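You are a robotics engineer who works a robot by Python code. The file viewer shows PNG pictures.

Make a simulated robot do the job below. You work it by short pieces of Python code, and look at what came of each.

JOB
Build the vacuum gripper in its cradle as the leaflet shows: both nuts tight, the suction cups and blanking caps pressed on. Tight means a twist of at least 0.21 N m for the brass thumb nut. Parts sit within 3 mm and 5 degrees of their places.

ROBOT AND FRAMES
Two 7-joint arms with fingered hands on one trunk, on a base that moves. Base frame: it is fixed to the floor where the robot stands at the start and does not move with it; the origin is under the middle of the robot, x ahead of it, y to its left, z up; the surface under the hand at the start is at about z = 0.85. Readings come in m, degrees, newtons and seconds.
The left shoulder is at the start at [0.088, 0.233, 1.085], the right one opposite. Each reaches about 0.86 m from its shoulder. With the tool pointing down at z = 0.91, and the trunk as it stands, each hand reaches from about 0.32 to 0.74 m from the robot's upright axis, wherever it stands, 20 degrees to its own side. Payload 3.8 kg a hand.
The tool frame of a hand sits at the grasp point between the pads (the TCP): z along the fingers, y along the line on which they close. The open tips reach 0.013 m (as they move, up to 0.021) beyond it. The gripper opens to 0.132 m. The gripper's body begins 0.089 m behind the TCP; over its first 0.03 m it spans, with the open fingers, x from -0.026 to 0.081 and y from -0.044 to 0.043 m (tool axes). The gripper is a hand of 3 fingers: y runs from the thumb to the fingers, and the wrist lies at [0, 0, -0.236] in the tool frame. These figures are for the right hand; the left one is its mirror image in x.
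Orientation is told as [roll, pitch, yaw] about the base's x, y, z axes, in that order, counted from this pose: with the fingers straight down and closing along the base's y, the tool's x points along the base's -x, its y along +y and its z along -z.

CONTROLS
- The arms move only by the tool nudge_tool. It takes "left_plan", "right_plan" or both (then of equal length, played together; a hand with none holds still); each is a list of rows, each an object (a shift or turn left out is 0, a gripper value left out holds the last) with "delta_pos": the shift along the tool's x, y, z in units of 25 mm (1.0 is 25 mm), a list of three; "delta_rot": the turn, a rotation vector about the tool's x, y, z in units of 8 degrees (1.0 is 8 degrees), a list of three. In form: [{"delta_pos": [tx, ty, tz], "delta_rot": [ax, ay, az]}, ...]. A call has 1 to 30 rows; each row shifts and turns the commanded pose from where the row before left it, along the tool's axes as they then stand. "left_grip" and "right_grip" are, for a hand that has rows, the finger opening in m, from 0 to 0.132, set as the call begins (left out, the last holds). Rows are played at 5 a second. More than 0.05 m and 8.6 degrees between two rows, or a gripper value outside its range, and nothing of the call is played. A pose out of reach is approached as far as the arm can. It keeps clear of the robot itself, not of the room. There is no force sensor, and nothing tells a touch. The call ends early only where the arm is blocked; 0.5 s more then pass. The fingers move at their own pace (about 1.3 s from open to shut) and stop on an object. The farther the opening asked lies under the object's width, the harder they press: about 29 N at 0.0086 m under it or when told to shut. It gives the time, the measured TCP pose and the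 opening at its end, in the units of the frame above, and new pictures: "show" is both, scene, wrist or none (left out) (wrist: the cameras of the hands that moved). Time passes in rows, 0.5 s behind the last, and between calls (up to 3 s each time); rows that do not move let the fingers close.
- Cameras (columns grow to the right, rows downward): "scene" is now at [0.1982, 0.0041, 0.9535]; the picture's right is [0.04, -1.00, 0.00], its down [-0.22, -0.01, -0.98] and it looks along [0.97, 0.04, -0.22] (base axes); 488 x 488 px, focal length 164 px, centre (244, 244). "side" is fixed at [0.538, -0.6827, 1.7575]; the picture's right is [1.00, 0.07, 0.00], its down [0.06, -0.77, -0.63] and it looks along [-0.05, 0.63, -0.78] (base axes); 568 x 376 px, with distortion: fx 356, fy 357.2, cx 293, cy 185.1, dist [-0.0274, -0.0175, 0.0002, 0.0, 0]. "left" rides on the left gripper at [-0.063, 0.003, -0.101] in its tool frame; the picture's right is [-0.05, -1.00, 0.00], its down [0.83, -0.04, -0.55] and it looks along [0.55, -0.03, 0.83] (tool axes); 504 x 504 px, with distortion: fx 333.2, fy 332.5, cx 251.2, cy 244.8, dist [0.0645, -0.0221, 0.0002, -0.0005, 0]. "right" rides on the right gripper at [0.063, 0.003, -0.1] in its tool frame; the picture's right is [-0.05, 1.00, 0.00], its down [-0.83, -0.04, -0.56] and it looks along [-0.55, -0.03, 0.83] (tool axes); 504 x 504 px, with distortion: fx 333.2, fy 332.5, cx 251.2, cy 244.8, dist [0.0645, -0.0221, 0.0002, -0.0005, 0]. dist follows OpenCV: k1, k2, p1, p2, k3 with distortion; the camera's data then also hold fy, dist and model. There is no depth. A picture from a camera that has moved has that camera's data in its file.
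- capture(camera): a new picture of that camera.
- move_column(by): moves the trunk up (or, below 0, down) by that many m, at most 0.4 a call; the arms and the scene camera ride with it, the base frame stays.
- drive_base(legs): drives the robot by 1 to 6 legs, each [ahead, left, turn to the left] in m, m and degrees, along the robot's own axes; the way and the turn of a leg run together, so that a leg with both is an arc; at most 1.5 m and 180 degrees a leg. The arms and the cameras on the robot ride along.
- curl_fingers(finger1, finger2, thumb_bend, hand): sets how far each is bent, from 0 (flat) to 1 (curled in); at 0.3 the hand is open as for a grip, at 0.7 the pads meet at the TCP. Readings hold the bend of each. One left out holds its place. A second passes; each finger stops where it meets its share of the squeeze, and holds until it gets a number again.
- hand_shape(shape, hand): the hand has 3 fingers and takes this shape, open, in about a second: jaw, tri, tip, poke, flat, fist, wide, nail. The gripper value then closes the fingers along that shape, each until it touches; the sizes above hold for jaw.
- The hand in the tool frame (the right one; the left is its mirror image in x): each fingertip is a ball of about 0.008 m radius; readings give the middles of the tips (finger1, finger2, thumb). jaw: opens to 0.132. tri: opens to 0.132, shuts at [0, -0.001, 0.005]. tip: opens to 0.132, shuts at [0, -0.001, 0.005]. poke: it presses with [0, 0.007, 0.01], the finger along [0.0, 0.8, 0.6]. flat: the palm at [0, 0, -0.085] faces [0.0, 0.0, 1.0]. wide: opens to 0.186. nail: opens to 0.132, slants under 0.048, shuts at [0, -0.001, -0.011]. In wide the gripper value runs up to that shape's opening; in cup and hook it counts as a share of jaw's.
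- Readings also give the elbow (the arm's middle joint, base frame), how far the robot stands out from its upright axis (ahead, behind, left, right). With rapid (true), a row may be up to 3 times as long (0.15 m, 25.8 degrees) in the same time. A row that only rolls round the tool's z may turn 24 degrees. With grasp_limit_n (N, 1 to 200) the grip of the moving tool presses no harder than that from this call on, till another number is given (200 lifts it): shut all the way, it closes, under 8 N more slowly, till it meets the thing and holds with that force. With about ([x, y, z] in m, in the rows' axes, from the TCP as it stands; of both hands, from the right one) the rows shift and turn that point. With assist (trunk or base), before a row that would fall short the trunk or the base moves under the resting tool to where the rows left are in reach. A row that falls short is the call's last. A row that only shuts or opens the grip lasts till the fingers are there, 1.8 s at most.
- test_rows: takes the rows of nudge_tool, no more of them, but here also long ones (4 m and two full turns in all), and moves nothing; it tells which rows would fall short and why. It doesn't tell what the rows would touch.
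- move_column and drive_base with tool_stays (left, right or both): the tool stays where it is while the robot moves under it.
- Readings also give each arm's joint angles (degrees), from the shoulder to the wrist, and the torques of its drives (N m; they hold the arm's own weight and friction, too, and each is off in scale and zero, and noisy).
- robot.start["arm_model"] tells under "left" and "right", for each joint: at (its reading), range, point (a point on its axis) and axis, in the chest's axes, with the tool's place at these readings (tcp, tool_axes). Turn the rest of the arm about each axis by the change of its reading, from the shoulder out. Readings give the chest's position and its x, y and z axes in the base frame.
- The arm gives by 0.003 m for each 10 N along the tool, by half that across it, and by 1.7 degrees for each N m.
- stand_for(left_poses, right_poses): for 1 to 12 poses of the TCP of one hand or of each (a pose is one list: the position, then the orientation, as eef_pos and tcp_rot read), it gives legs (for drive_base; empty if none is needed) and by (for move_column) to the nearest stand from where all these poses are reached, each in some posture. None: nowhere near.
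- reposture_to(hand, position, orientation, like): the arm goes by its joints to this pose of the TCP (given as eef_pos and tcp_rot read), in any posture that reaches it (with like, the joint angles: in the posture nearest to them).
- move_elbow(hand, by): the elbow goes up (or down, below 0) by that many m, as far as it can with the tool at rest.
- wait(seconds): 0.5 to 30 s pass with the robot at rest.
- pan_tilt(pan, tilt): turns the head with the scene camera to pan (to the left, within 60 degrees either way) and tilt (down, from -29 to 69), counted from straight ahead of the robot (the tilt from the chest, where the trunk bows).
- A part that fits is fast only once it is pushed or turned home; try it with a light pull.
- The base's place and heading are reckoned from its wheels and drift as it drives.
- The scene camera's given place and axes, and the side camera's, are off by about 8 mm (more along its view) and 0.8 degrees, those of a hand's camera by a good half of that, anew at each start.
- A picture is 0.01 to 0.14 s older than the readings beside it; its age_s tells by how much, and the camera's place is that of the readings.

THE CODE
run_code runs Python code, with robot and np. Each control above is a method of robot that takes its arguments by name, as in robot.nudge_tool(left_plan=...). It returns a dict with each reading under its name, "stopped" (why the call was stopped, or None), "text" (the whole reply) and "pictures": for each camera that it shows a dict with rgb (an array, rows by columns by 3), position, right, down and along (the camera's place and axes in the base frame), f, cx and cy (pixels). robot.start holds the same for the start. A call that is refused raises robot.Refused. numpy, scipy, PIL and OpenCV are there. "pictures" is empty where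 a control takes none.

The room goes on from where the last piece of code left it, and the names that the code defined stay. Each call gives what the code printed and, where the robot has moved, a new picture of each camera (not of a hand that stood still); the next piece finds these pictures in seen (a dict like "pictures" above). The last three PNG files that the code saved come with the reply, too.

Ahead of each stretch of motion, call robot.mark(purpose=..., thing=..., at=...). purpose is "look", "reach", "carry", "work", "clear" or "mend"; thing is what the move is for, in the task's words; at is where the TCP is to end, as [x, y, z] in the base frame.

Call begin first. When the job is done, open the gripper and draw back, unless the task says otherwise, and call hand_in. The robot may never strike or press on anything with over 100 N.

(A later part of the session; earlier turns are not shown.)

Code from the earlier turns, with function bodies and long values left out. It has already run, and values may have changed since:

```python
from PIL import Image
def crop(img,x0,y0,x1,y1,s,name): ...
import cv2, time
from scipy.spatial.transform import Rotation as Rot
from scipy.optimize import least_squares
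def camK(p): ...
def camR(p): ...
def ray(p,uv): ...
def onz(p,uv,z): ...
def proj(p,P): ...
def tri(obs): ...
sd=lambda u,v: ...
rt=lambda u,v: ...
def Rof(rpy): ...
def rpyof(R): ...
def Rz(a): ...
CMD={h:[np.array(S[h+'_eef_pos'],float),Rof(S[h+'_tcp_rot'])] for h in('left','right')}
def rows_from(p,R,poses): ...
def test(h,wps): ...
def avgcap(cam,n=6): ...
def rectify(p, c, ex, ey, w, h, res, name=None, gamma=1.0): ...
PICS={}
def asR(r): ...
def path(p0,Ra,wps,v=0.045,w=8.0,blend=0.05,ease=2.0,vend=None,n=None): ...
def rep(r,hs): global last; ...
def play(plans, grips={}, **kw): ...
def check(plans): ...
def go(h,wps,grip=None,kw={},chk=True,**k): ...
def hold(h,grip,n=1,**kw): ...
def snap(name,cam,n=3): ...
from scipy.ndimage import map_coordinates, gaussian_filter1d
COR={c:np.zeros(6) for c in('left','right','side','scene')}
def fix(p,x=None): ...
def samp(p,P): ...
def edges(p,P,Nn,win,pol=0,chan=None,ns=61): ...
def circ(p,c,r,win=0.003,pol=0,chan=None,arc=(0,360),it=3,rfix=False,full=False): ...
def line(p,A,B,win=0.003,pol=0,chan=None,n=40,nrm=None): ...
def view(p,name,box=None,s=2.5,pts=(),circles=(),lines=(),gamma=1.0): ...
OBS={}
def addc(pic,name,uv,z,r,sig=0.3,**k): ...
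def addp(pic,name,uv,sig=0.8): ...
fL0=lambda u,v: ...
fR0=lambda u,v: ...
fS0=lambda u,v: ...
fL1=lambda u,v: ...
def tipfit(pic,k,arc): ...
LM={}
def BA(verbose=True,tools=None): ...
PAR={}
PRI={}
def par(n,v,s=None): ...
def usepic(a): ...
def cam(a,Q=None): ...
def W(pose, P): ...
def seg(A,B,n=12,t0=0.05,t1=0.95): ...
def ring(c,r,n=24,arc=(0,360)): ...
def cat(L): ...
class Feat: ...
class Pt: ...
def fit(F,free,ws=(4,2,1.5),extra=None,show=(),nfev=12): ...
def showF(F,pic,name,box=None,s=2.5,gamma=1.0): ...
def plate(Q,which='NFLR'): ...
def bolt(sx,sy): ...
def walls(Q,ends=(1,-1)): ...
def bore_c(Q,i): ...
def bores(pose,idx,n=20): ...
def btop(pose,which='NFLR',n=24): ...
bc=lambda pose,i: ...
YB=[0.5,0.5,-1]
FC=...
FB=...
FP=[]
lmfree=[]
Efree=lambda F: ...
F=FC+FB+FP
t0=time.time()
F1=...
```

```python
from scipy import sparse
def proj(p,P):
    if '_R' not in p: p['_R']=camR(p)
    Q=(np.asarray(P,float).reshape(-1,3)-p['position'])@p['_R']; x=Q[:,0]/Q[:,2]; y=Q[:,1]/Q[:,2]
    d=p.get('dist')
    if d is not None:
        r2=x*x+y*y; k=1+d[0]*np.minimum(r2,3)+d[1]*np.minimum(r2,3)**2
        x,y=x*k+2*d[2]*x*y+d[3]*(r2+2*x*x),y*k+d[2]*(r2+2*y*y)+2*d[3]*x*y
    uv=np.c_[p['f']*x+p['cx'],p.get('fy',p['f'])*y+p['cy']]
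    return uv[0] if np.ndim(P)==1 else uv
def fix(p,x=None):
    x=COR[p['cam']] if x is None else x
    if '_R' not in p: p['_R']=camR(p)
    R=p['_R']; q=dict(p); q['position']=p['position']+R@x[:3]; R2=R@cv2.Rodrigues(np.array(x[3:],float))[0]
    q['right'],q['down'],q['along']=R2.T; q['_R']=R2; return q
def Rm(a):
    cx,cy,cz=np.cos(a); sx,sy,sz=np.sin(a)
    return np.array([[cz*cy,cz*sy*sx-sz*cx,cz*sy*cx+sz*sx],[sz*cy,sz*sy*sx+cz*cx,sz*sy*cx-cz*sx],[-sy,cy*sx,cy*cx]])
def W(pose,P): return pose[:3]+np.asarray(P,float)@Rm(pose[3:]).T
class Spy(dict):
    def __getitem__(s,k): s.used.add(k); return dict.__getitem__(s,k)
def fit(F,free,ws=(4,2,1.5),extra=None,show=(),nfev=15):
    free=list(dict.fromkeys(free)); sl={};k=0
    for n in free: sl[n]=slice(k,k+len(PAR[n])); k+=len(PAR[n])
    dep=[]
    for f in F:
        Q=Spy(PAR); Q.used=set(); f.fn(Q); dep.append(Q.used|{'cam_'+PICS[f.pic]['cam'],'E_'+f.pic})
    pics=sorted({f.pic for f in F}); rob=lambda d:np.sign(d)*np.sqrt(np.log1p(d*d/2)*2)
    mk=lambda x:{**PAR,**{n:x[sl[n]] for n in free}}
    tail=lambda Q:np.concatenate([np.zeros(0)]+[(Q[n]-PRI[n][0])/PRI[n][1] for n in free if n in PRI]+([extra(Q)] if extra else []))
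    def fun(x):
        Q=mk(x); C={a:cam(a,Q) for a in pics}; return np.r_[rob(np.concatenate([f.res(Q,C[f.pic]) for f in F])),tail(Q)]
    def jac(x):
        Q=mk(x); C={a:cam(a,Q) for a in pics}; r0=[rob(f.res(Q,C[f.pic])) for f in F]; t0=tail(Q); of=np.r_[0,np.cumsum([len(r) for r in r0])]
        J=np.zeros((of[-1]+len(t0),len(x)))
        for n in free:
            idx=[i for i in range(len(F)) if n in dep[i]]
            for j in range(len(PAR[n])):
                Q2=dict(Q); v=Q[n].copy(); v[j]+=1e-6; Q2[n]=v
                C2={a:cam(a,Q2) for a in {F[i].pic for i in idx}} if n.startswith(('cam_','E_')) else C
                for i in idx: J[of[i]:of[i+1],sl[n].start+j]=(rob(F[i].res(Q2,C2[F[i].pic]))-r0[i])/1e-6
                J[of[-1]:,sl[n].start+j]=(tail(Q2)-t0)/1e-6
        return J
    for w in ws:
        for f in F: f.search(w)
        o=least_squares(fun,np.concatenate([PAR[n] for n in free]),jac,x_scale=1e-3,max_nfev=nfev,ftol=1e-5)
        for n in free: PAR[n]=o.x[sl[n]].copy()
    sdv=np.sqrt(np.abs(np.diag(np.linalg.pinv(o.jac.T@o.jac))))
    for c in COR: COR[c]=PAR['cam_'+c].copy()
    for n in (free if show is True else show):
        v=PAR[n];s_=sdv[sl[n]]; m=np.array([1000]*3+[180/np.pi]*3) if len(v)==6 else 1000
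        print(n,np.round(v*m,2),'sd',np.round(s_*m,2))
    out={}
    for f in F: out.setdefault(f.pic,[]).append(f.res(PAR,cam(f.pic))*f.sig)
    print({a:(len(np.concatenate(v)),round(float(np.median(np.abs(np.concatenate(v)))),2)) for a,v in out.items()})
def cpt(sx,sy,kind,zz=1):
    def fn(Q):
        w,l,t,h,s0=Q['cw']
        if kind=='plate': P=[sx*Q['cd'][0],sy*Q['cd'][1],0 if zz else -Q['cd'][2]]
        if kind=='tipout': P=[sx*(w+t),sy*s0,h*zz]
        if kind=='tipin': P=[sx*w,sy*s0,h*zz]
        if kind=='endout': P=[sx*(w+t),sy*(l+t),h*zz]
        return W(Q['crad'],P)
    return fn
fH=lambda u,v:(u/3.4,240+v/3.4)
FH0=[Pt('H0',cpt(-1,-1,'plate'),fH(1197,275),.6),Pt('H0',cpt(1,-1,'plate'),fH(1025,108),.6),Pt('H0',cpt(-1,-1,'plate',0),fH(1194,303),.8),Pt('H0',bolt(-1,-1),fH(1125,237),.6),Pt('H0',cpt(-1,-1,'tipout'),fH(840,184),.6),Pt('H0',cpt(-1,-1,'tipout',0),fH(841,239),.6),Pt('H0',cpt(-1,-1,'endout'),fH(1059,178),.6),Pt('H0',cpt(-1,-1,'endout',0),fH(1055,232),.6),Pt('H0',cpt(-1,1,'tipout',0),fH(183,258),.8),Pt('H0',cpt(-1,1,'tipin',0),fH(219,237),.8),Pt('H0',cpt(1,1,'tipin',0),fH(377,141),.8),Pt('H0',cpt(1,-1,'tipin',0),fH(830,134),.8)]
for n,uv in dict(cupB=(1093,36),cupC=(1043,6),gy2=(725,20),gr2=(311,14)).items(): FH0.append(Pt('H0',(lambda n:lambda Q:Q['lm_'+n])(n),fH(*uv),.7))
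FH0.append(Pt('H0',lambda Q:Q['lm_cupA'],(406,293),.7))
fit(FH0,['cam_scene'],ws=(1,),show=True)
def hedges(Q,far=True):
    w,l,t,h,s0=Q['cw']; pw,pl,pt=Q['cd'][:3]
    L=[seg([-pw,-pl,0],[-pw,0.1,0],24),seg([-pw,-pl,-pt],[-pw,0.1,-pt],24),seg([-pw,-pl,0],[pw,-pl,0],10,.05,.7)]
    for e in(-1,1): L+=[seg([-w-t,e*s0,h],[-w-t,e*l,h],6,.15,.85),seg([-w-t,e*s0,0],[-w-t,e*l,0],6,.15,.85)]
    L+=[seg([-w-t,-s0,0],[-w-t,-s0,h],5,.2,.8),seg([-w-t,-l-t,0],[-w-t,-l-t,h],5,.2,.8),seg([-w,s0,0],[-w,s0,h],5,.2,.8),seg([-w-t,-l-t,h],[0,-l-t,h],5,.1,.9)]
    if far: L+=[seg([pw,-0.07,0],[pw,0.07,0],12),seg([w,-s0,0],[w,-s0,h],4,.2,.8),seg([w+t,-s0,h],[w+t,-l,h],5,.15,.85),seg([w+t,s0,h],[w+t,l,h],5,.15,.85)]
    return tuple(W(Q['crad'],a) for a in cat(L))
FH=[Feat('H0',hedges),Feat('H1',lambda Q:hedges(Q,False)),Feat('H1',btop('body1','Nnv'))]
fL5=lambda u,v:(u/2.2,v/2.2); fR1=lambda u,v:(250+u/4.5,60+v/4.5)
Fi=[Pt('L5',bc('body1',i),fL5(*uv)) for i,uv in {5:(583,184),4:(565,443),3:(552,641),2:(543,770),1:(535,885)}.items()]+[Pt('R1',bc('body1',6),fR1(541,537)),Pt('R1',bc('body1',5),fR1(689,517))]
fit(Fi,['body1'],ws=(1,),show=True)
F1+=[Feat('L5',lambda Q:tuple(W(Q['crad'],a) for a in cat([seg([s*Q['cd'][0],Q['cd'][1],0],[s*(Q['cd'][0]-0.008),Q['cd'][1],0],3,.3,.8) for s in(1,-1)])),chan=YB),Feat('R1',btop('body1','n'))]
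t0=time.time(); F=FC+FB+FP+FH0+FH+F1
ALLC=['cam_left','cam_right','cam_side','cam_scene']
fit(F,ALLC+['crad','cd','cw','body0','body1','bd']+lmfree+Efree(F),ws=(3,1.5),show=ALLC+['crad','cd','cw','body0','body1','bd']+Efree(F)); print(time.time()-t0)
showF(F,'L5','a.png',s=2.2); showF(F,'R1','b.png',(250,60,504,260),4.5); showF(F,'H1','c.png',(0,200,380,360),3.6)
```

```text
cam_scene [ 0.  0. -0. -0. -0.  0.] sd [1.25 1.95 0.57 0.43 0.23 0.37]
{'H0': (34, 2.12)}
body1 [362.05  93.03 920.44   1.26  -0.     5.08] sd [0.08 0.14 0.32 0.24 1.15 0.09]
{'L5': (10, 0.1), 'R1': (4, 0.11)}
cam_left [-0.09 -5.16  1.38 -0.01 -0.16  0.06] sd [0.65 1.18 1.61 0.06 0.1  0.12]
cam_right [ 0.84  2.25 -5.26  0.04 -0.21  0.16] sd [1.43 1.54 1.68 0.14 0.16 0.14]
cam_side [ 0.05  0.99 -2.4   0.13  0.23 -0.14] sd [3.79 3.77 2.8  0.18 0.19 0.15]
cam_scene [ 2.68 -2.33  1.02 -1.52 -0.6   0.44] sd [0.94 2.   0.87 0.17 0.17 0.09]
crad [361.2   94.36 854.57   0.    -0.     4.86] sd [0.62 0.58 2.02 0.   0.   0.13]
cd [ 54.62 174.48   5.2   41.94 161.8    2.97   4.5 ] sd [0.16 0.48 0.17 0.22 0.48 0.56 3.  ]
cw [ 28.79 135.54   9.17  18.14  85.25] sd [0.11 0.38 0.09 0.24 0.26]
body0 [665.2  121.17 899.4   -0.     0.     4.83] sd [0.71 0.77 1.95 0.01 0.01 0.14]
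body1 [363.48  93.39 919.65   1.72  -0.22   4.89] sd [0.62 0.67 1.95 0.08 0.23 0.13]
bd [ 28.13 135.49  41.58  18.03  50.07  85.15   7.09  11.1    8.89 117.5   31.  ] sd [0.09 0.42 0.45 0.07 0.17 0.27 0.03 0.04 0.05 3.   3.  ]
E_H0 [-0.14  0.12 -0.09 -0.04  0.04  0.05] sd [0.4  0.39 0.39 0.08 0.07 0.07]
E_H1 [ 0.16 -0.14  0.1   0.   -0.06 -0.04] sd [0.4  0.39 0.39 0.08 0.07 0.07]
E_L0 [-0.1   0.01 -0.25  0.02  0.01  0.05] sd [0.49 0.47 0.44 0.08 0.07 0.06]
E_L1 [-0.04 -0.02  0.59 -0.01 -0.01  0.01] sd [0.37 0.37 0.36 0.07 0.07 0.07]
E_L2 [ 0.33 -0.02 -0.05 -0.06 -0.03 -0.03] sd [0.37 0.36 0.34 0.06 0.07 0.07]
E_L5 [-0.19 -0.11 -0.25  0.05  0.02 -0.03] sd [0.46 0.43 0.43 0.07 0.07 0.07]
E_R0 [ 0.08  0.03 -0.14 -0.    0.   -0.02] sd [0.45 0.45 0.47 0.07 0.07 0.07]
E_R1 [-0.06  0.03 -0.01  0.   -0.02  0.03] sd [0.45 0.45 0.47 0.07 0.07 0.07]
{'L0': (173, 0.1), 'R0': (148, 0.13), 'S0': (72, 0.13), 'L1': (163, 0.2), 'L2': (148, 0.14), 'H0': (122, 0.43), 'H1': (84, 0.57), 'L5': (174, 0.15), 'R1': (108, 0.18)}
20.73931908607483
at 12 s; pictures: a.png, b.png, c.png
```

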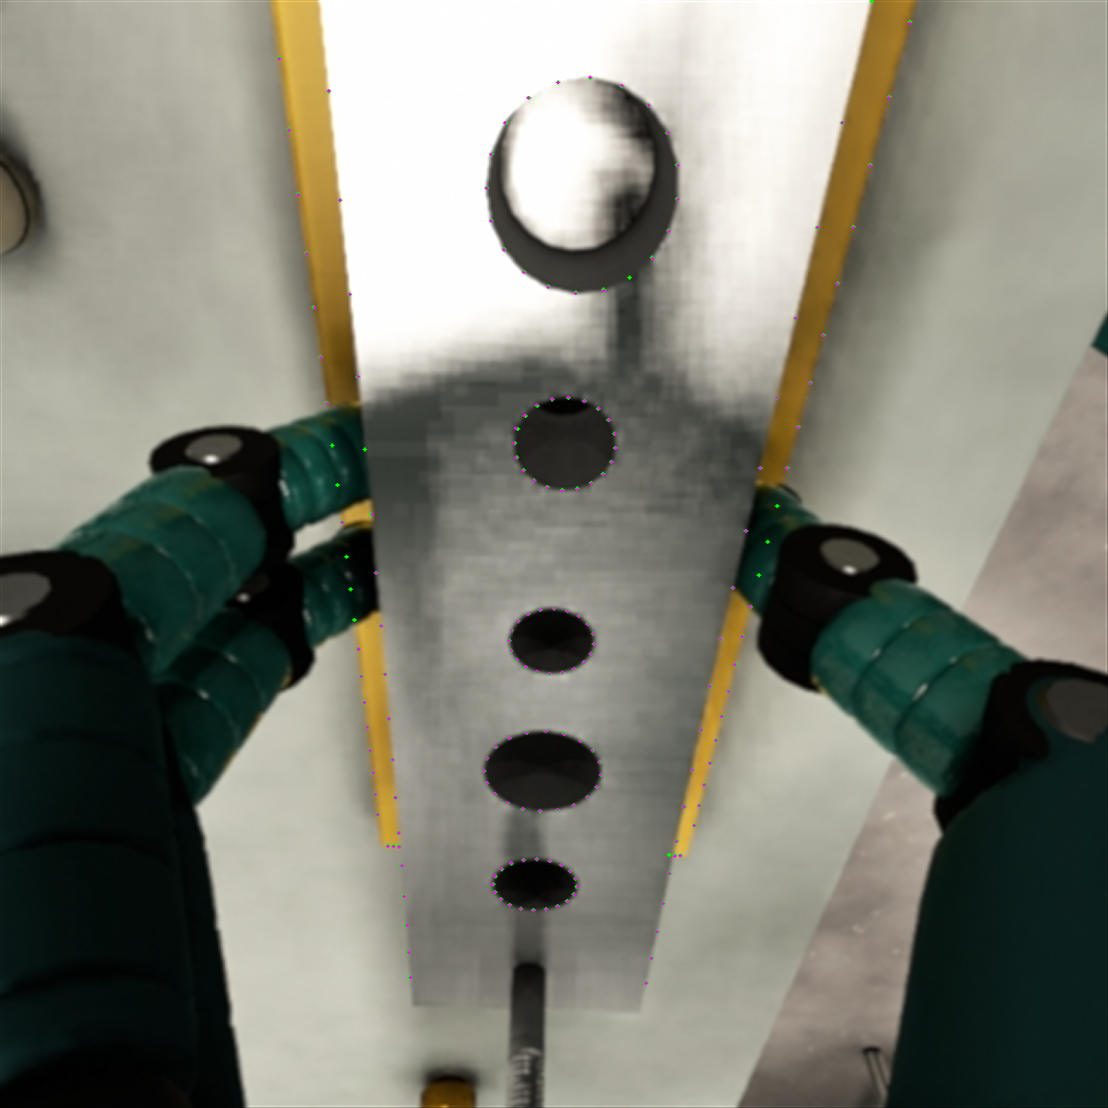

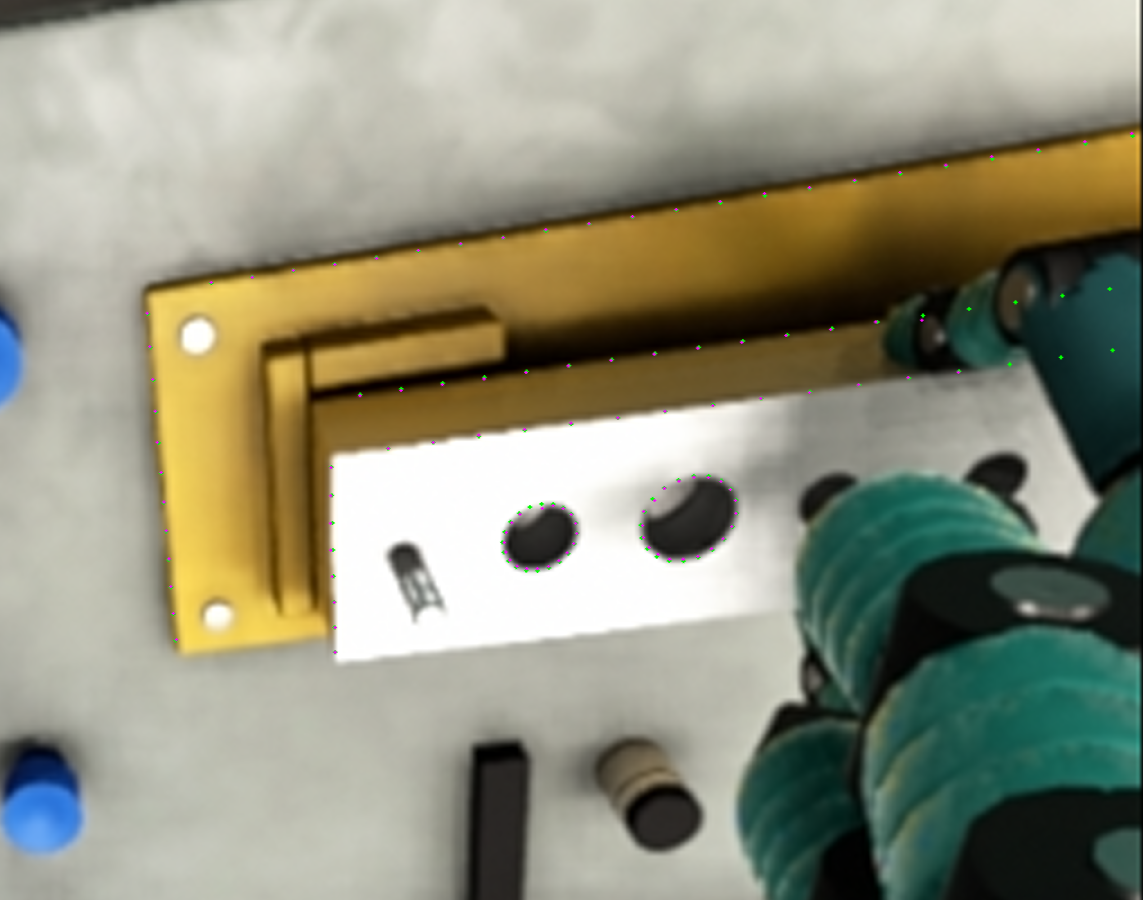

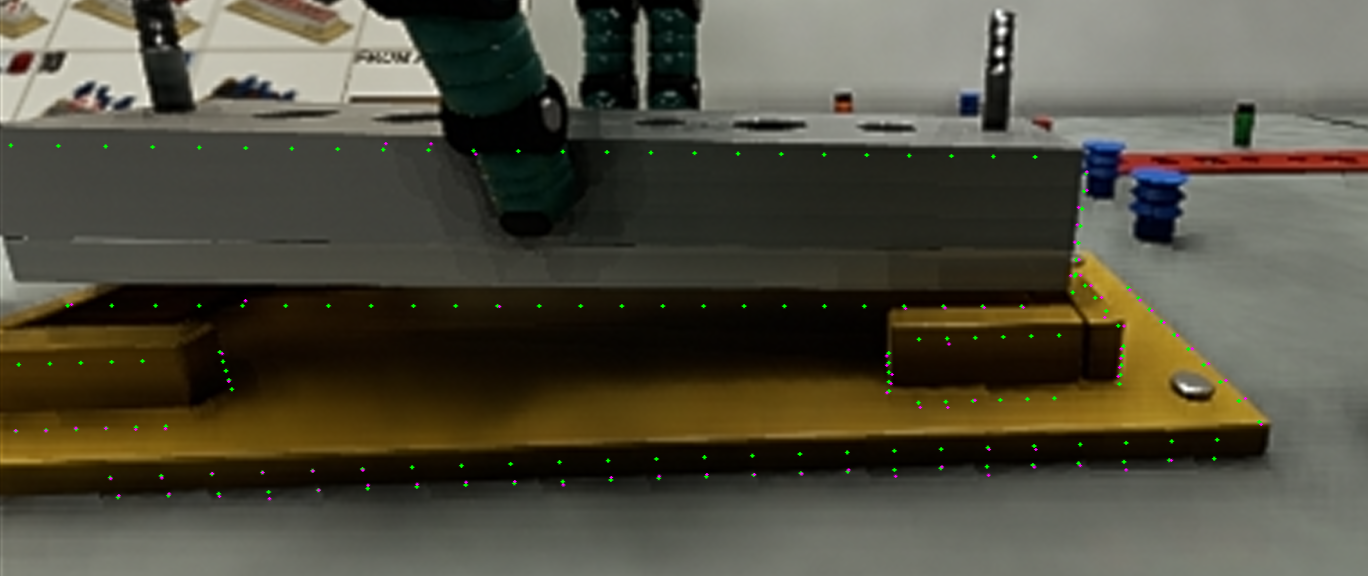

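```python
_ls=least_squares
def lsq(fun,x0,jac,**k):
    o=_ls(lambda d:fun(x0+d),np.zeros(len(x0)),lambda d:jac(x0+d),**k); o.x=o.x+x0; return o
def least_squares(fun,x0,jac=None,**k):
    if jac is None: return _ls(fun,x0,**k)
    k['x_scale']=3e-3; return lsq(fun,np.array(x0,float),jac,**k)
PAR['cam_scene']=np.zeros(6); PAR['E_H0']*=0; PAR['E_H1']*=0
F=FC+FB+FP+F1
fit(F,ALLC[:3]+['crad','cd','cw','body0','body1','bd']+lmfree+Efree(F),ws=(2,),show=ALLC[:3]+['crad','cd','cw','body0','body1','bd'])
fit(FH0,['cam_scene'],ws=(1,),show=True,nfev=40)
F=FC+FB+FP+FH0+FH+F1
fit(F,ALLC+['crad','cd','cw','body0','body1','bd']+lmfree+Efree(F),ws=(2.5,1.5),show=ALLC+['crad','cd','cw','body0','body1','bd']+Efree(F))
showF(F,'H0','b.png',(0,200,380,360),3.6); showF(F,'H1','c.png',(0,200,380,360),3.6)
```

```text
cam_left [-0.15 -5.04  1.   -0.02 -0.11  0.01] sd [0.66 1.25 1.7  0.06 0.11 0.13]
cam_right [ 0.16  2.04 -5.46 -0.03 -0.15  0.14] sd [1.49 1.59 1.74 0.15 0.17 0.15]
cam_side [-0.89  1.15 -2.96  0.14  0.27 -0.22] sd [3.86 3.91 2.85 0.18 0.19 0.16]
crad [361.18  94.21 854.76   0.    -0.     4.93] sd [0.63 0.59 2.17 0.   0.   0.14]
cd [ 54.64 174.54   6.    42.01 161.95   2.59   4.5 ] sd [0.17 0.51 3.   0.23 0.51 0.59 3.  ]
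cw [ 28.83 135.75   9.19  17.78  85.34] sd [0.11 0.41 0.09 0.3  0.29]
body0 [665.17 121.19 899.81  -0.     0.     4.9 ] sd [0.71 0.79 2.06 0.01 0.01 0.15]
body1 [363.48  93.25 919.88   1.63   0.11   4.97] sd [0.63 0.7  2.07 0.09 0.26 0.14]
bd [ 28.15 135.73  39.87  18.05  50.12  85.28   7.1   11.11   8.91 117.5   31.  ] sd [0.1  0.44 0.75 0.07 0.17 0.29 0.03 0.04 0.05 3.   3.  ]
{'L0': (173, 0.11), 'R0': (148, 0.12), 'S0': (72, 0.12), 'L1': (164, 0.21), 'L2': (148, 0.14), 'L5': (175, 0.15), 'R1': (108, 0.16)}
cam_scene [ 1.01  5.09 -0.83  0.08 -0.23 -0.27] sd [0.73 0.74 0.39 0.23 0.16 0.13]
{'H0': (34, 0.4)}
cam_left [-0.3  -4.62  0.84 -0.   -0.08  0.  ] sd [0.65 1.17 1.6  0.06 0.1  0.12]
cam_right [ 1.03  2.   -5.59 -0.07 -0.21  0.12] sd [1.38 1.51 1.67 0.14 0.15 0.14]
cam_side [-0.38  0.58 -3.21  0.13  0.25 -0.22] sd [3.76 3.75 2.81 0.18 0.19 0.15]
cam_scene [ 1.37  3.37 -1.01 -0.03 -0.25  0.04] sd [0.9  1.96 0.85 0.13 0.16 0.08]
crad [361.18  94.27 855.53   0.    -0.     4.95] sd [0.61 0.58 1.99 0.   0.   0.13]
cd [ 54.56 174.25   4.75  42.   161.85   2.43   4.5 ] sd [0.15 0.45 0.18 0.21 0.46 0.42 3.  ]
cw [ 28.75 135.62   9.18  17.76  85.17] sd [0.1  0.36 0.09 0.12 0.25]
body0 [665.25 121.37 900.08  -0.     0.     4.92] sd [0.71 0.74 1.95 0.01 0.01 0.14]
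body1 [363.49  93.63 920.26   1.73   0.08   4.99] sd [0.62 0.63 1.94 0.06 0.23 0.13]
bd [ 28.16 135.54  39.6   18.05  50.13  85.22   7.1   11.12   8.9  117.5   31.  ] sd [0.09 0.4  0.21 0.06 0.15 0.26 0.03 0.04 0.05 3.   3.  ]
E_H0 [-0.18  0.08 -0.03  0.01  0.02  0.02] sd [0.4  0.38 0.38 0.08 0.07 0.07]
E_H1 [ 0.19 -0.06  0.02 -0.01 -0.03 -0.02] sd [0.4  0.38 0.38 0.08 0.07 0.07]
E_L0 [-0.08 -0.08 -0.12  0.02  0.02  0.05] sd [0.49 0.46 0.43 0.08 0.07 0.06]
E_L1 [-0.08  0.05  0.49 -0.   -0.02  0.01] sd [0.37 0.37 0.36 0.07 0.07 0.07]
E_L2 [ 0.32 -0.01 -0.11 -0.06 -0.04 -0.03] sd [0.37 0.36 0.34 0.06 0.07 0.07]
E_L5 [-0.17 -0.09 -0.24  0.05  0.03 -0.02] sd [0.45 0.43 0.43 0.06 0.07 0.07]
E_R0 [ 0.04  0.02 -0.13  0.01 -0.01 -0.01] sd [0.45 0.45 0.47 0.07 0.07 0.07]
E_R1 [-0.01  0.04 -0.02 -0.02 -0.01  0.02] sd [0.45 0.45 0.47 0.07 0.07 0.07]
{'L0': (173, 0.11), 'R0': (149, 0.13), 'S0': (72, 0.12), 'L1': (163, 0.2), 'L2': (148, 0.14), 'H0': (137, 0.27), 'H1': (138, 0.18), 'L5': (174, 0.16), 'R1': (108, 0.14)}
at 12 s; pictures: b.png, c.png
```

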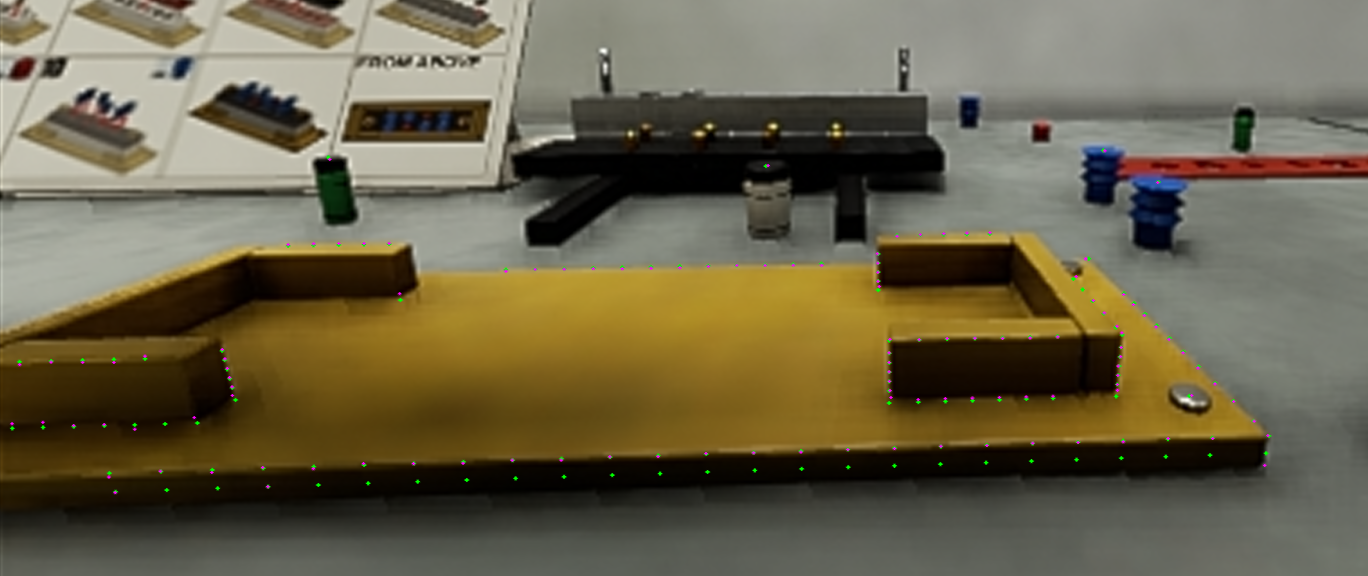

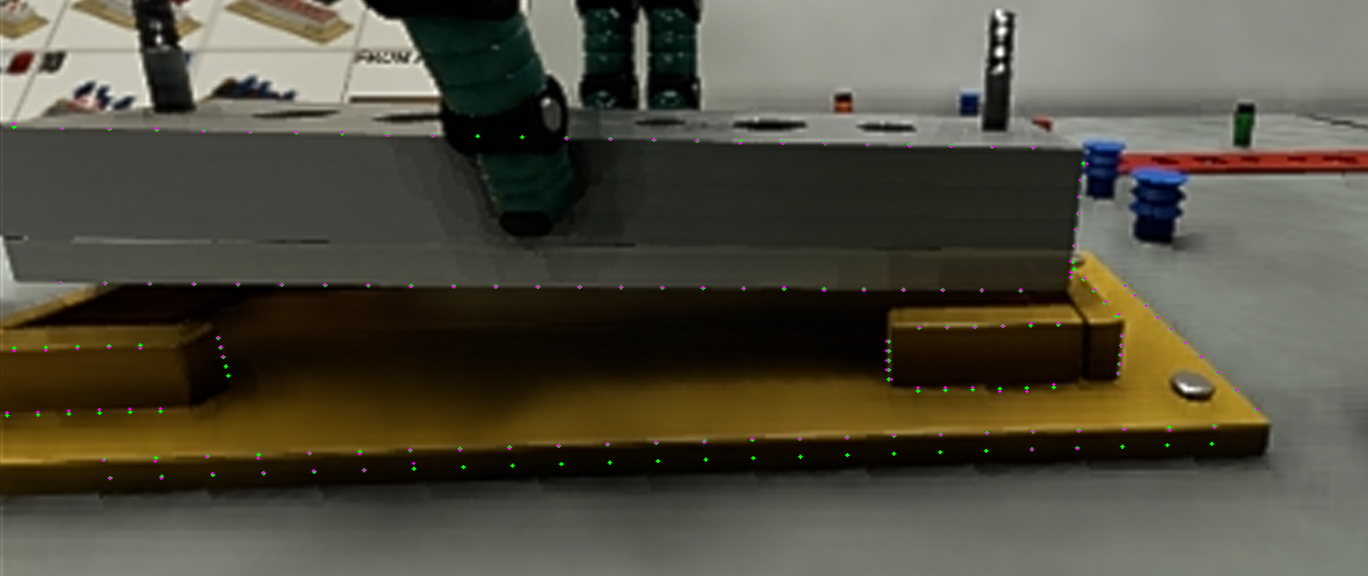

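```python
def moved(h,now,tgt):
    D=Rm(tgt[3:])@Rm(now[3:]).T; return tgt[:3]+D@(CMD[h][0]-now[:3]),D@CMD[h][1]
def bodyfit(tag,guess,pose='body2'):
    par(pose,guess,[.01,.01,.01,.03,.03,.05]); L,R,H=[c+tag for c in 'LRH']
    snap(L,'left');snap(R,'right');snap(H,'scene')
    Lp=lambda Q:tuple(W(Q['crad'],a) for a in cat([seg([s*Q['cd'][0],Q['cd'][1],0],[s*(Q['cd'][0]-0.008),Q['cd'][1],0],3,.3,.8) for s in(1,-1)]))
    F=[Feat(L,bores(pose,[1,2,3,4,5])),Feat(L,btop(pose,'NF')),Feat(L,lambda Q:plate(Q,'NF'),chan=YB),Feat(L,Lp,chan=YB),Feat(R,bores(pose,[5,6])),Feat(R,btop(pose,'NR')),Feat(R,lambda Q:plate(Q,'R'),chan=YB),Feat(R,lambda Q:plate(Q,'N'),sig=1),Feat(H,lambda Q:hedges(Q,False)),Feat(H,btop(pose,'N'))]
    fit(F,[pose]+Efree(F),ws=(6,3,1.5),show=[pose]+Efree(F)); print('crad',PAR['crad'][:3]*1000,np.degrees(PAR['crad'][5]))
    return F
tg=PAR['crad']+[0,0,0.0396+0.0178+0.003,0,0,0]
r=go('left',[moved('left',PAR['body1'],tg)],v=0.006,w=2,ease=1)
F2=bodyfit('6',tg)
showF(F2,'L6','a.png',s=2); showF(F2,'R6','b.png',(250,60,504,260),4.5); showF(F2,'H6','c.png',(0,200,380,360),3.6)
```

```text
t=12.6 left pos [0.359, 0.0954, 0.9115] rot [0.4, -1.6, -84.8] gap 0.05 err mm [-0.6  1.1  0.8] deg [ 0.2 -0.3  0.3]
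   q [119.0, 63.4, -71.5, 132.1, -76.5, 87.0, -79.1] tau [13.07, 3.96, 12.81, -1.76, -0.14, -0.27, 0.02] bend [0.55, 0.55, 0.55] tips [[-0.0124, 0.0346, 0.0052], [0.0121, 0.0338, 0.0051], [0.0004, -0.0329, 0.0036]]
body2 [359.91  94.19 915.6    0.07  -0.23   5.01] sd [0.1  0.2  0.12 0.06 0.23 0.04]
E_H6 [ 0.07 -0.05  0.12 -0.01  0.   -0.01] sd [0.27 0.23 0.29 0.08 0.07 0.04]
E_L6 [-0.38 -1.06 -0.57  0.04 -0.    0.  ] sd [0.21 0.21 0.15 0.04 0.06 0.05]
E_R6 [-0.   -0.09 -0.01 -0.   -0.01  0.03] sd [0.4  0.39 0.43 0.06 0.05 0.07]
{'L6': (176, 0.18), 'R6': (95, 0.17), 'H6': (98, 0.25)}
crad [361.1761  94.2655 855.5262] 4.952624197906678
at 13 s; pictures: scene, left, side, a.png, b.png, c.png
```

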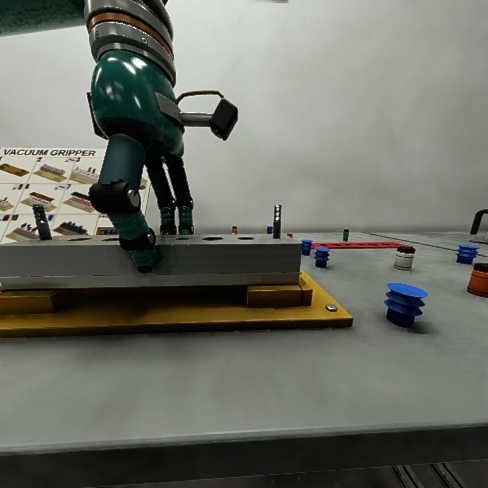

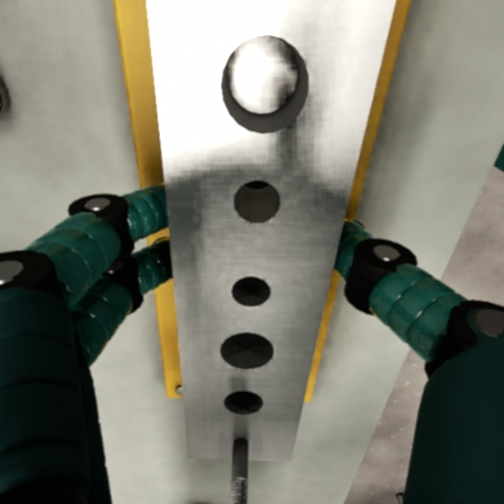

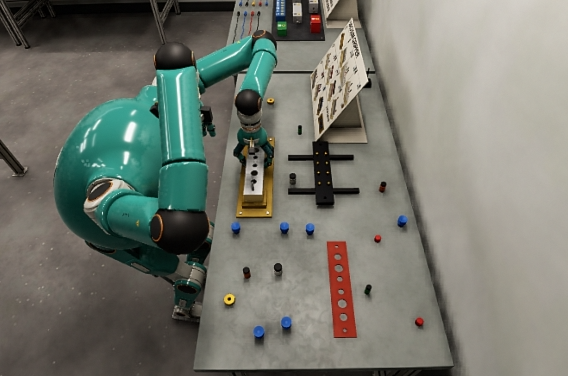

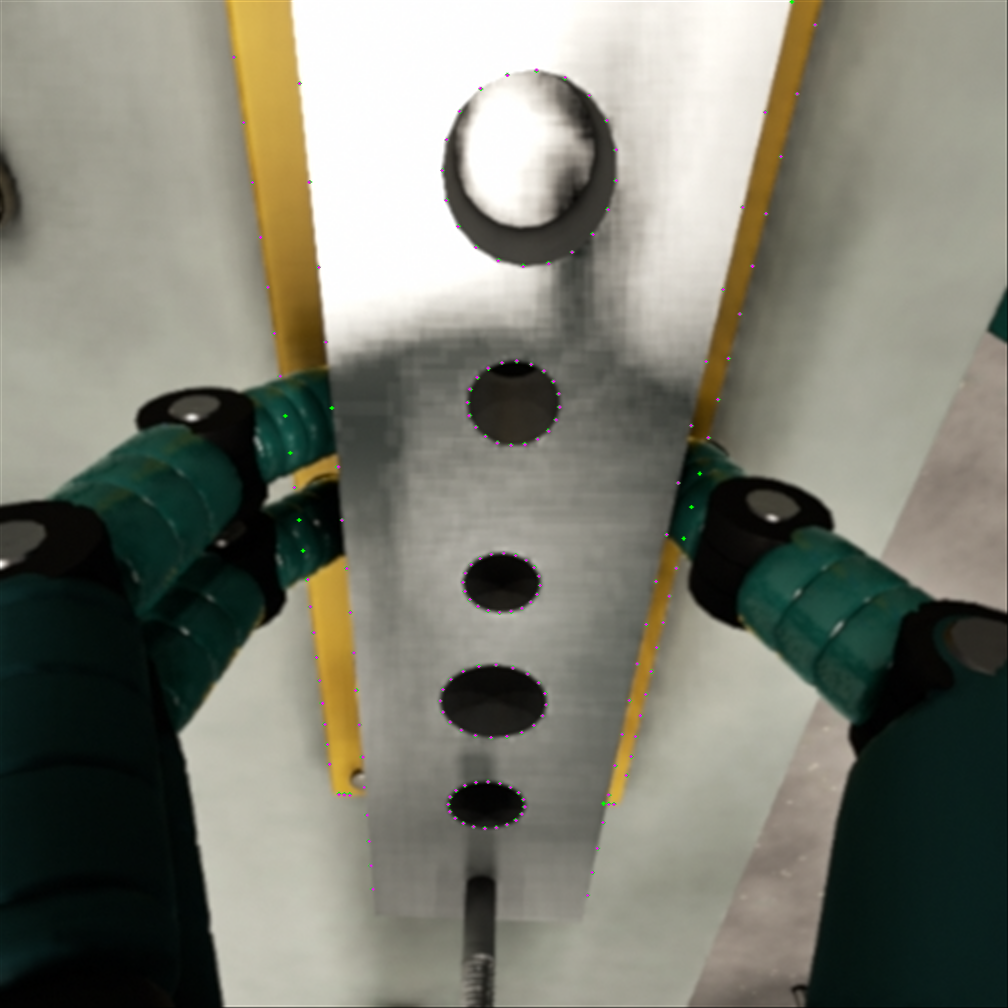

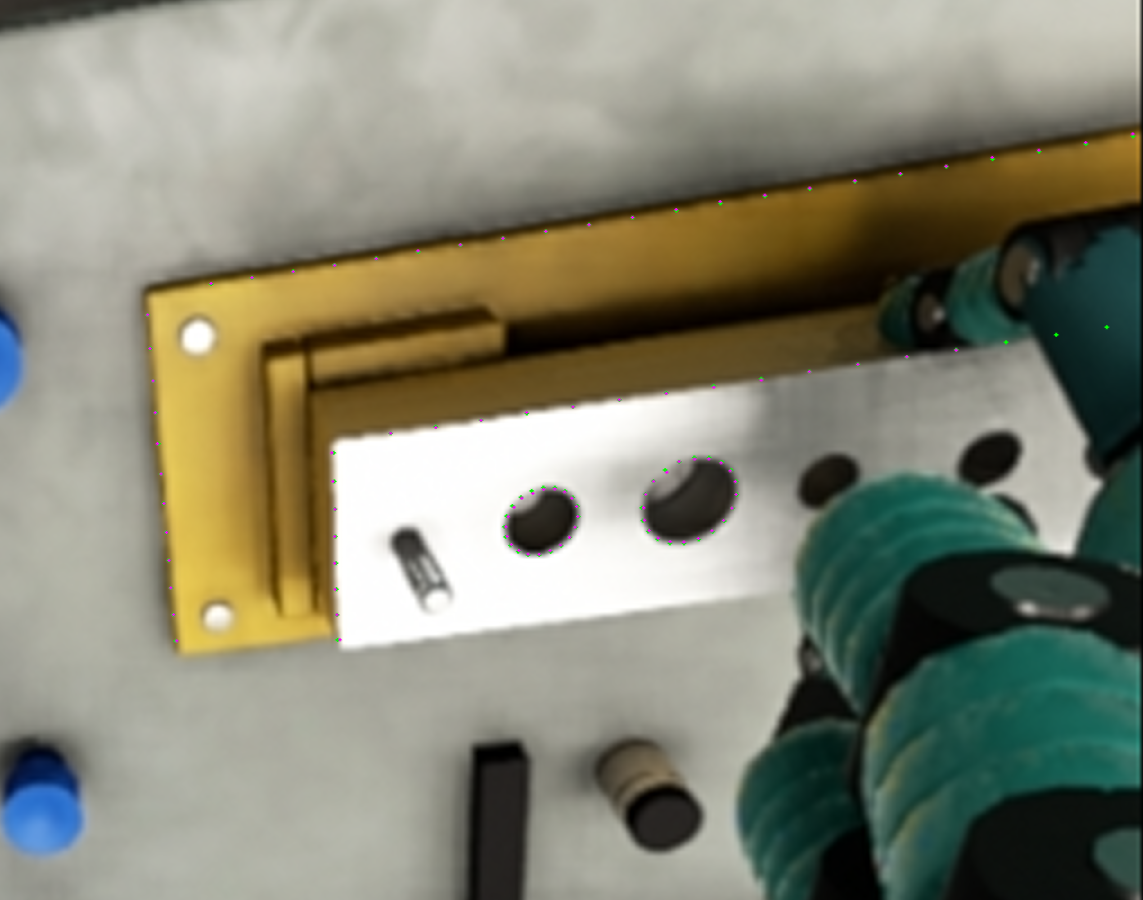

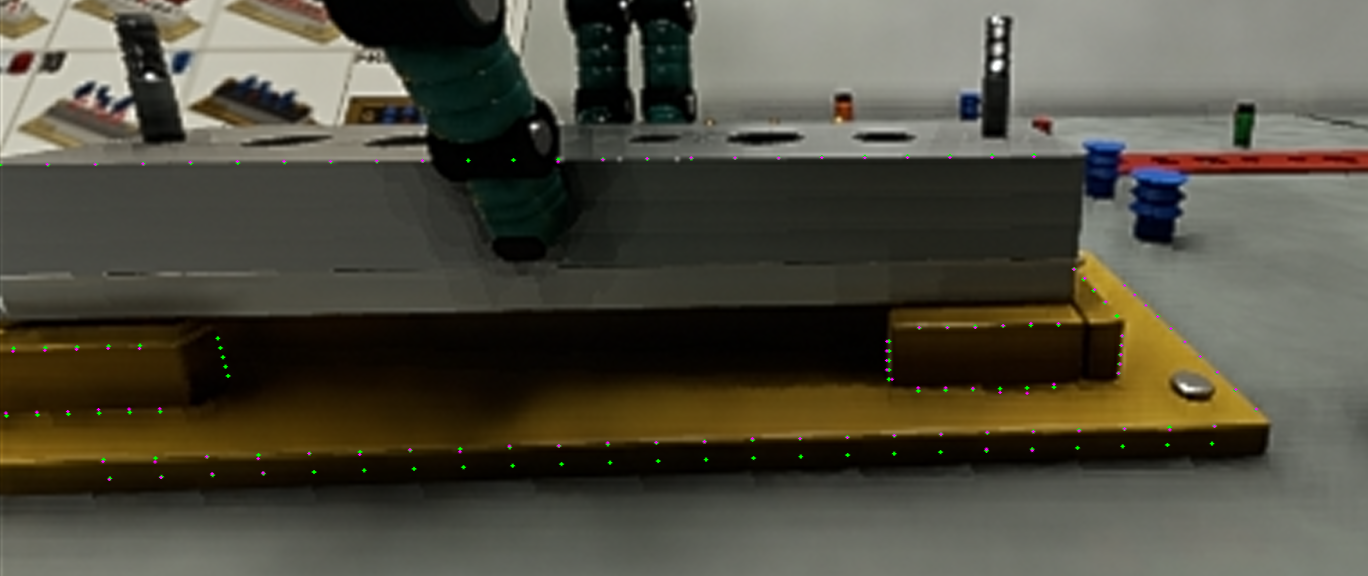

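```python
p,R=CMD['left']
r=go('left',[(p+[0.001,0.0,-0.001],None),(p+[0.001,0,-0.008],None)],v=0.003,ease=1,blend=0.001)
F2=bodyfit('7',PAR['body2']+[0.001,0,-0.007,0,0,0])
showF(F2,'R7','b.png',(250,60,504,260),4.5); showF(F2,'H7','c.png',(0,200,380,360),3.6)
```

```text
t=13.7 left pos [0.3587, 0.0965, 0.9036] rot [0.4, -1.6, -84.8] gap 0.05 err mm [-1.9  2.2  0.9] deg [ 0.2 -0.3  0.3]
   q [118.1, 63.1, -72.1, 132.2, -77.8, 86.5, -79.1] tau [13.16, 4.21, 13.36, -1.37, -0.12, -0.97, 0.0] bend [0.55, 0.55, 0.55] tips [[-0.0124, 0.0346, 0.0052], [0.0121, 0.0338, 0.0051], [0.0004, -0.0329, 0.0036]]
body2 [361.1   94.36 907.42  -0.15  -0.05   5.02] sd [0.09 0.19 0.11 0.05 0.22 0.04]
E_H7 [ 0.08 -0.1  -0.1  -0.01 -0.02 -0.03] sd [0.27 0.23 0.26 0.08 0.07 0.04]
E_L7 [-0.09 -0.64 -0.44  0.05  0.03 -0.04] sd [0.2  0.2  0.15 0.04 0.06 0.05]
E_R7 [-0.04 -0.06  0.13 -0.   -0.02  0.03] sd [0.4  0.39 0.43 0.06 0.05 0.07]
{'L7': (172, 0.16), 'R7': (95, 0.13), 'H7': (101, 0.21)}
crad [361.1761  94.2655 855.5262] 4.952624197906678
at 14 s; pictures: scene, left, side, b.png, c.png
```

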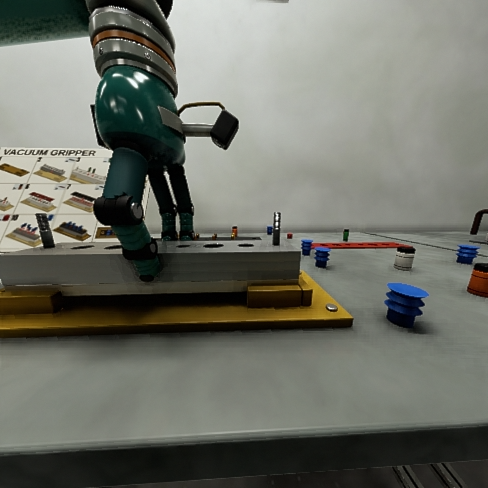

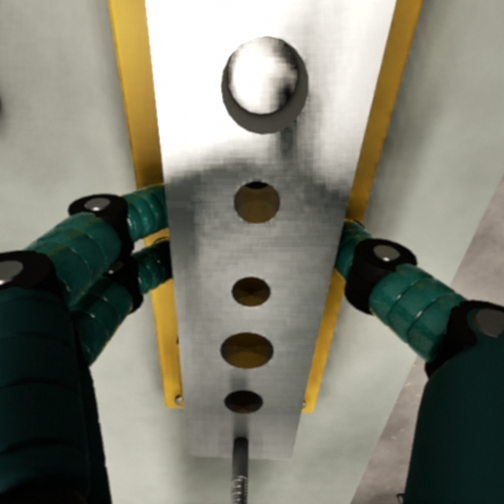

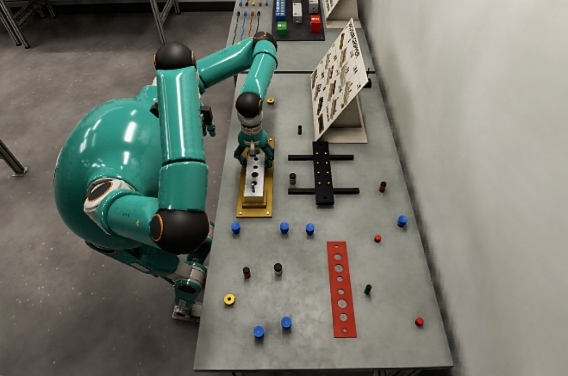

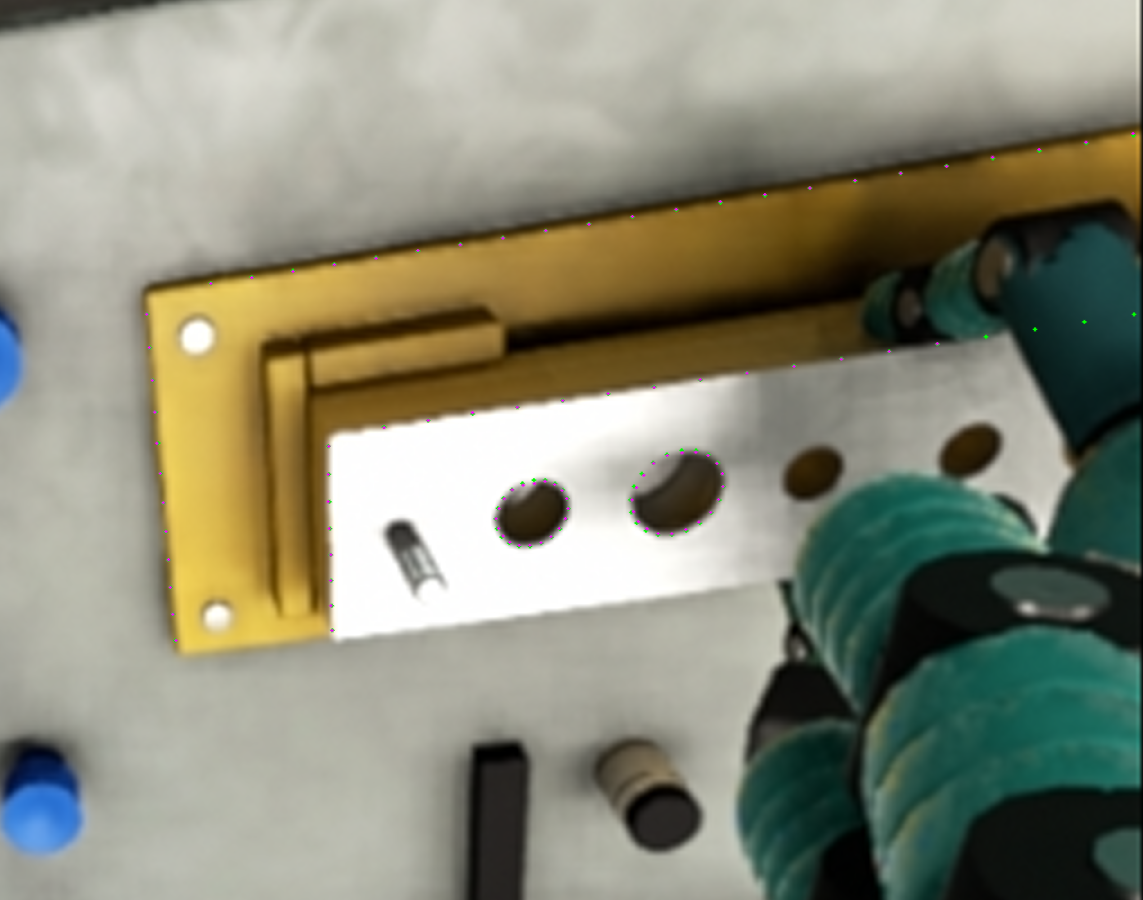

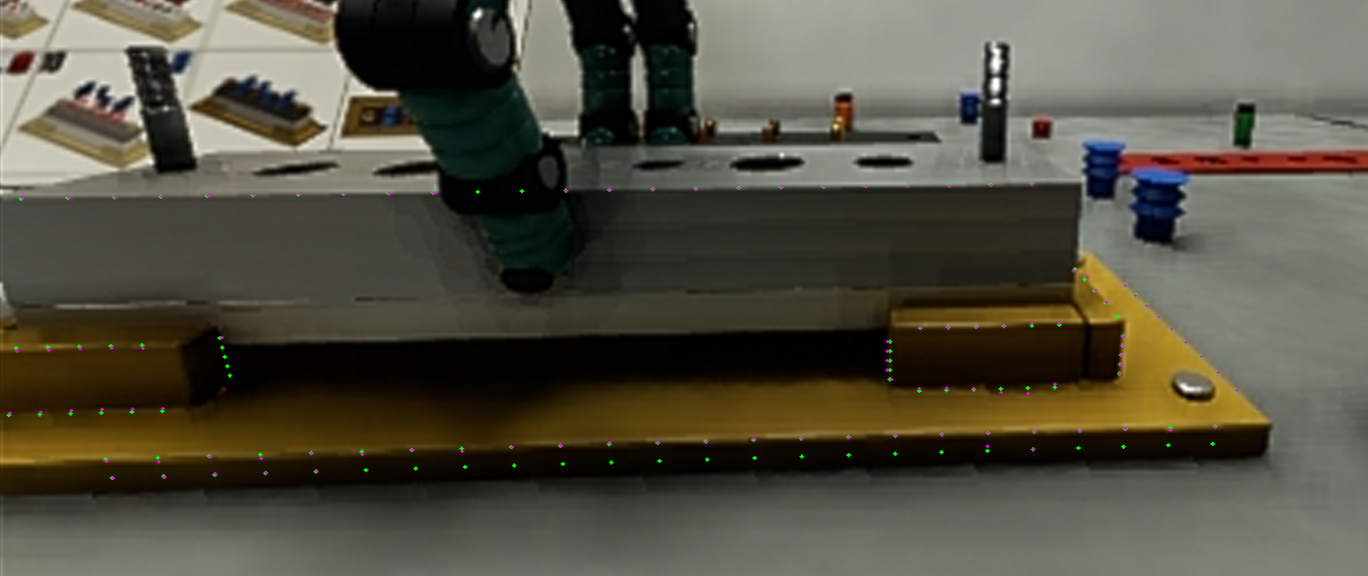

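```python
p,R=CMD['left']
r=go('left',[(p+[0,0,-0.0135],None)],v=0.005,ease=1)
F2=bodyfit('8',PAR['body2']+[0,0,-0.0123,0,0,0])
far=dict(cap1=[0.748,-0.126,0.862],cap2=[0.837,-0.359,0.862],cupD=[0.822,-0.068,0.87],or2=[0.775,0.062,0.88],gr1=[0.71,-0.288,0.88])
def up(p,yaw=0): return [list(p)+[0,0,yaw],[p[0],p[1],p[2]+0.05,0,0,yaw]]
cr=up([0.367,0.028,0.93])+up([0.355,0.16,0.93])
for names in(['or2'],['cap1'],['cap2'],['cupD'],['cap1','cap2'],['cap1','cap2','cupD'],['cap1','cupD','or2']):
    ps=sum([up(far[n]) for n in names],[])
    print(names,'|',robot.stand_for(right_poses=ps)['text'].replace('\n',' '),'| with cradle:',robot.stand_for(right_poses=ps+cr)['text'].replace('\n',' '))
print('or2 left',robot.stand_for(left_poses=up(far['or2'],-85))['text'],robot.stand_for(left_poses=up(far['or2'],-85)+up([0.354,0.18,0.92],-85))['text'])
```

```text
t=14.8 left pos [0.3604, 0.0954, 0.8905] rot [0.3, -1.6, -85.0] gap 0.05 err mm [-0.2  1.1  1.3] deg [ 0.1 -0.2  0.1]
   q [116.7, 62.8, -73.1, 132.6, -79.9, 85.7, -78.9] tau [11.96, 4.03, 11.39, -1.42, -0.1, -0.68, -0.04] bend [0.55, 0.55, 0.55] tips [[-0.0124, 0.0346, 0.0052], [0.0121, 0.0338, 0.0051], [0.0004, -0.0329, 0.0036]]
body2 [361.58  94.07 896.14  -0.04  -0.12   4.92] sd [0.08 0.2  0.1  0.05 0.22 0.04]
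E_H8 [-0.01 -0.07  0.01 -0.01 -0.02 -0.02] sd [0.27 0.23 0.25 0.08 0.06 0.04]
E_L8 [ 0.5   1.45 -0.98  0.03  0.05  0.04] sd [0.19 0.21 0.14 0.04 0.06 0.05]
E_R8 [-0.11 -0.02  0.39 -0.01 -0.03  0.03] sd [0.4  0.4  0.44 0.06 0.05 0.07]
{'L8': (174, 0.15), 'R8': (94, 0.19), 'H8': (100, 0.16)}
crad [361.1761  94.2655 855.5262] 4.952624197906678
['or2'] | legs: [[0.075, 0.0, 0.0], [0.0, 0.0, 60.0]] by: 0.0 | with cradle: legs: [[0.075, 0.0, 0.0], [0.0, 0.0, 30.0]] by: 0.0
['cap1'] | legs: [[0.075, 0.0, 0.0], [0.0, 0.0, 30.0]] by: 0.0 | with cradle: legs: [[0.075, 0.0, 0.0], [0.0, 0.0, 30.0]] by: 0.0
['cap2'] | legs: [[0.15, -0.15, 0.0], [0.0, 0.0, 60.0]] by: 0.1 | with cradle: legs: [[0.15, -0.15, 0.0], [0.0, 0.0, 60.0]] by: 0.1
['cupD'] | legs: [[0.075, 0.0, 0.0], [0.0, 0.0, 60.0]] by: 0.0 | with cradle: legs: [[0.15, -0.15, 0.0], [0.0, 0.0, 60.0]] by: 0.1
['cap1', 'cap2'] | legs: [[0.15, -0.15, 0.0], [0.0, 0.0, 60.0]] by: 0.1 | with cradle: legs: [[0.15, -0.15, 0.0], [0.0, 0.0, 60.0]] by: 0.1
['cap1', 'cap2', 'cupD'] | legs: [[0.15, -0.15, 0.0], [0.0, 0.0, 60.0]] by: 0.1 | with cradle: legs: [[0.15, -0.15, 0.0], [0.0, 0.0, 60.0]] by: 0.1
['cap1', 'cupD', 'or2'] | legs: [[0.075, 0.0, 0.0], [0.0, 0.0, 60.0]] by: 0.0 | with cradle: legs: [[0.15, -0.15, 0.0], [0.0, 0.0, 60.0]] by: 0.1
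or2 left legs: [[0.15, -0.075, 0.0], [0.0, 0.0, -30.0]]
by: 0.1 legs: [[0.075, -0.15, 0.0], [0.0, 0.0, -60.0]]
by: 0.0
at 15 s; pictures: scene, left, side
```

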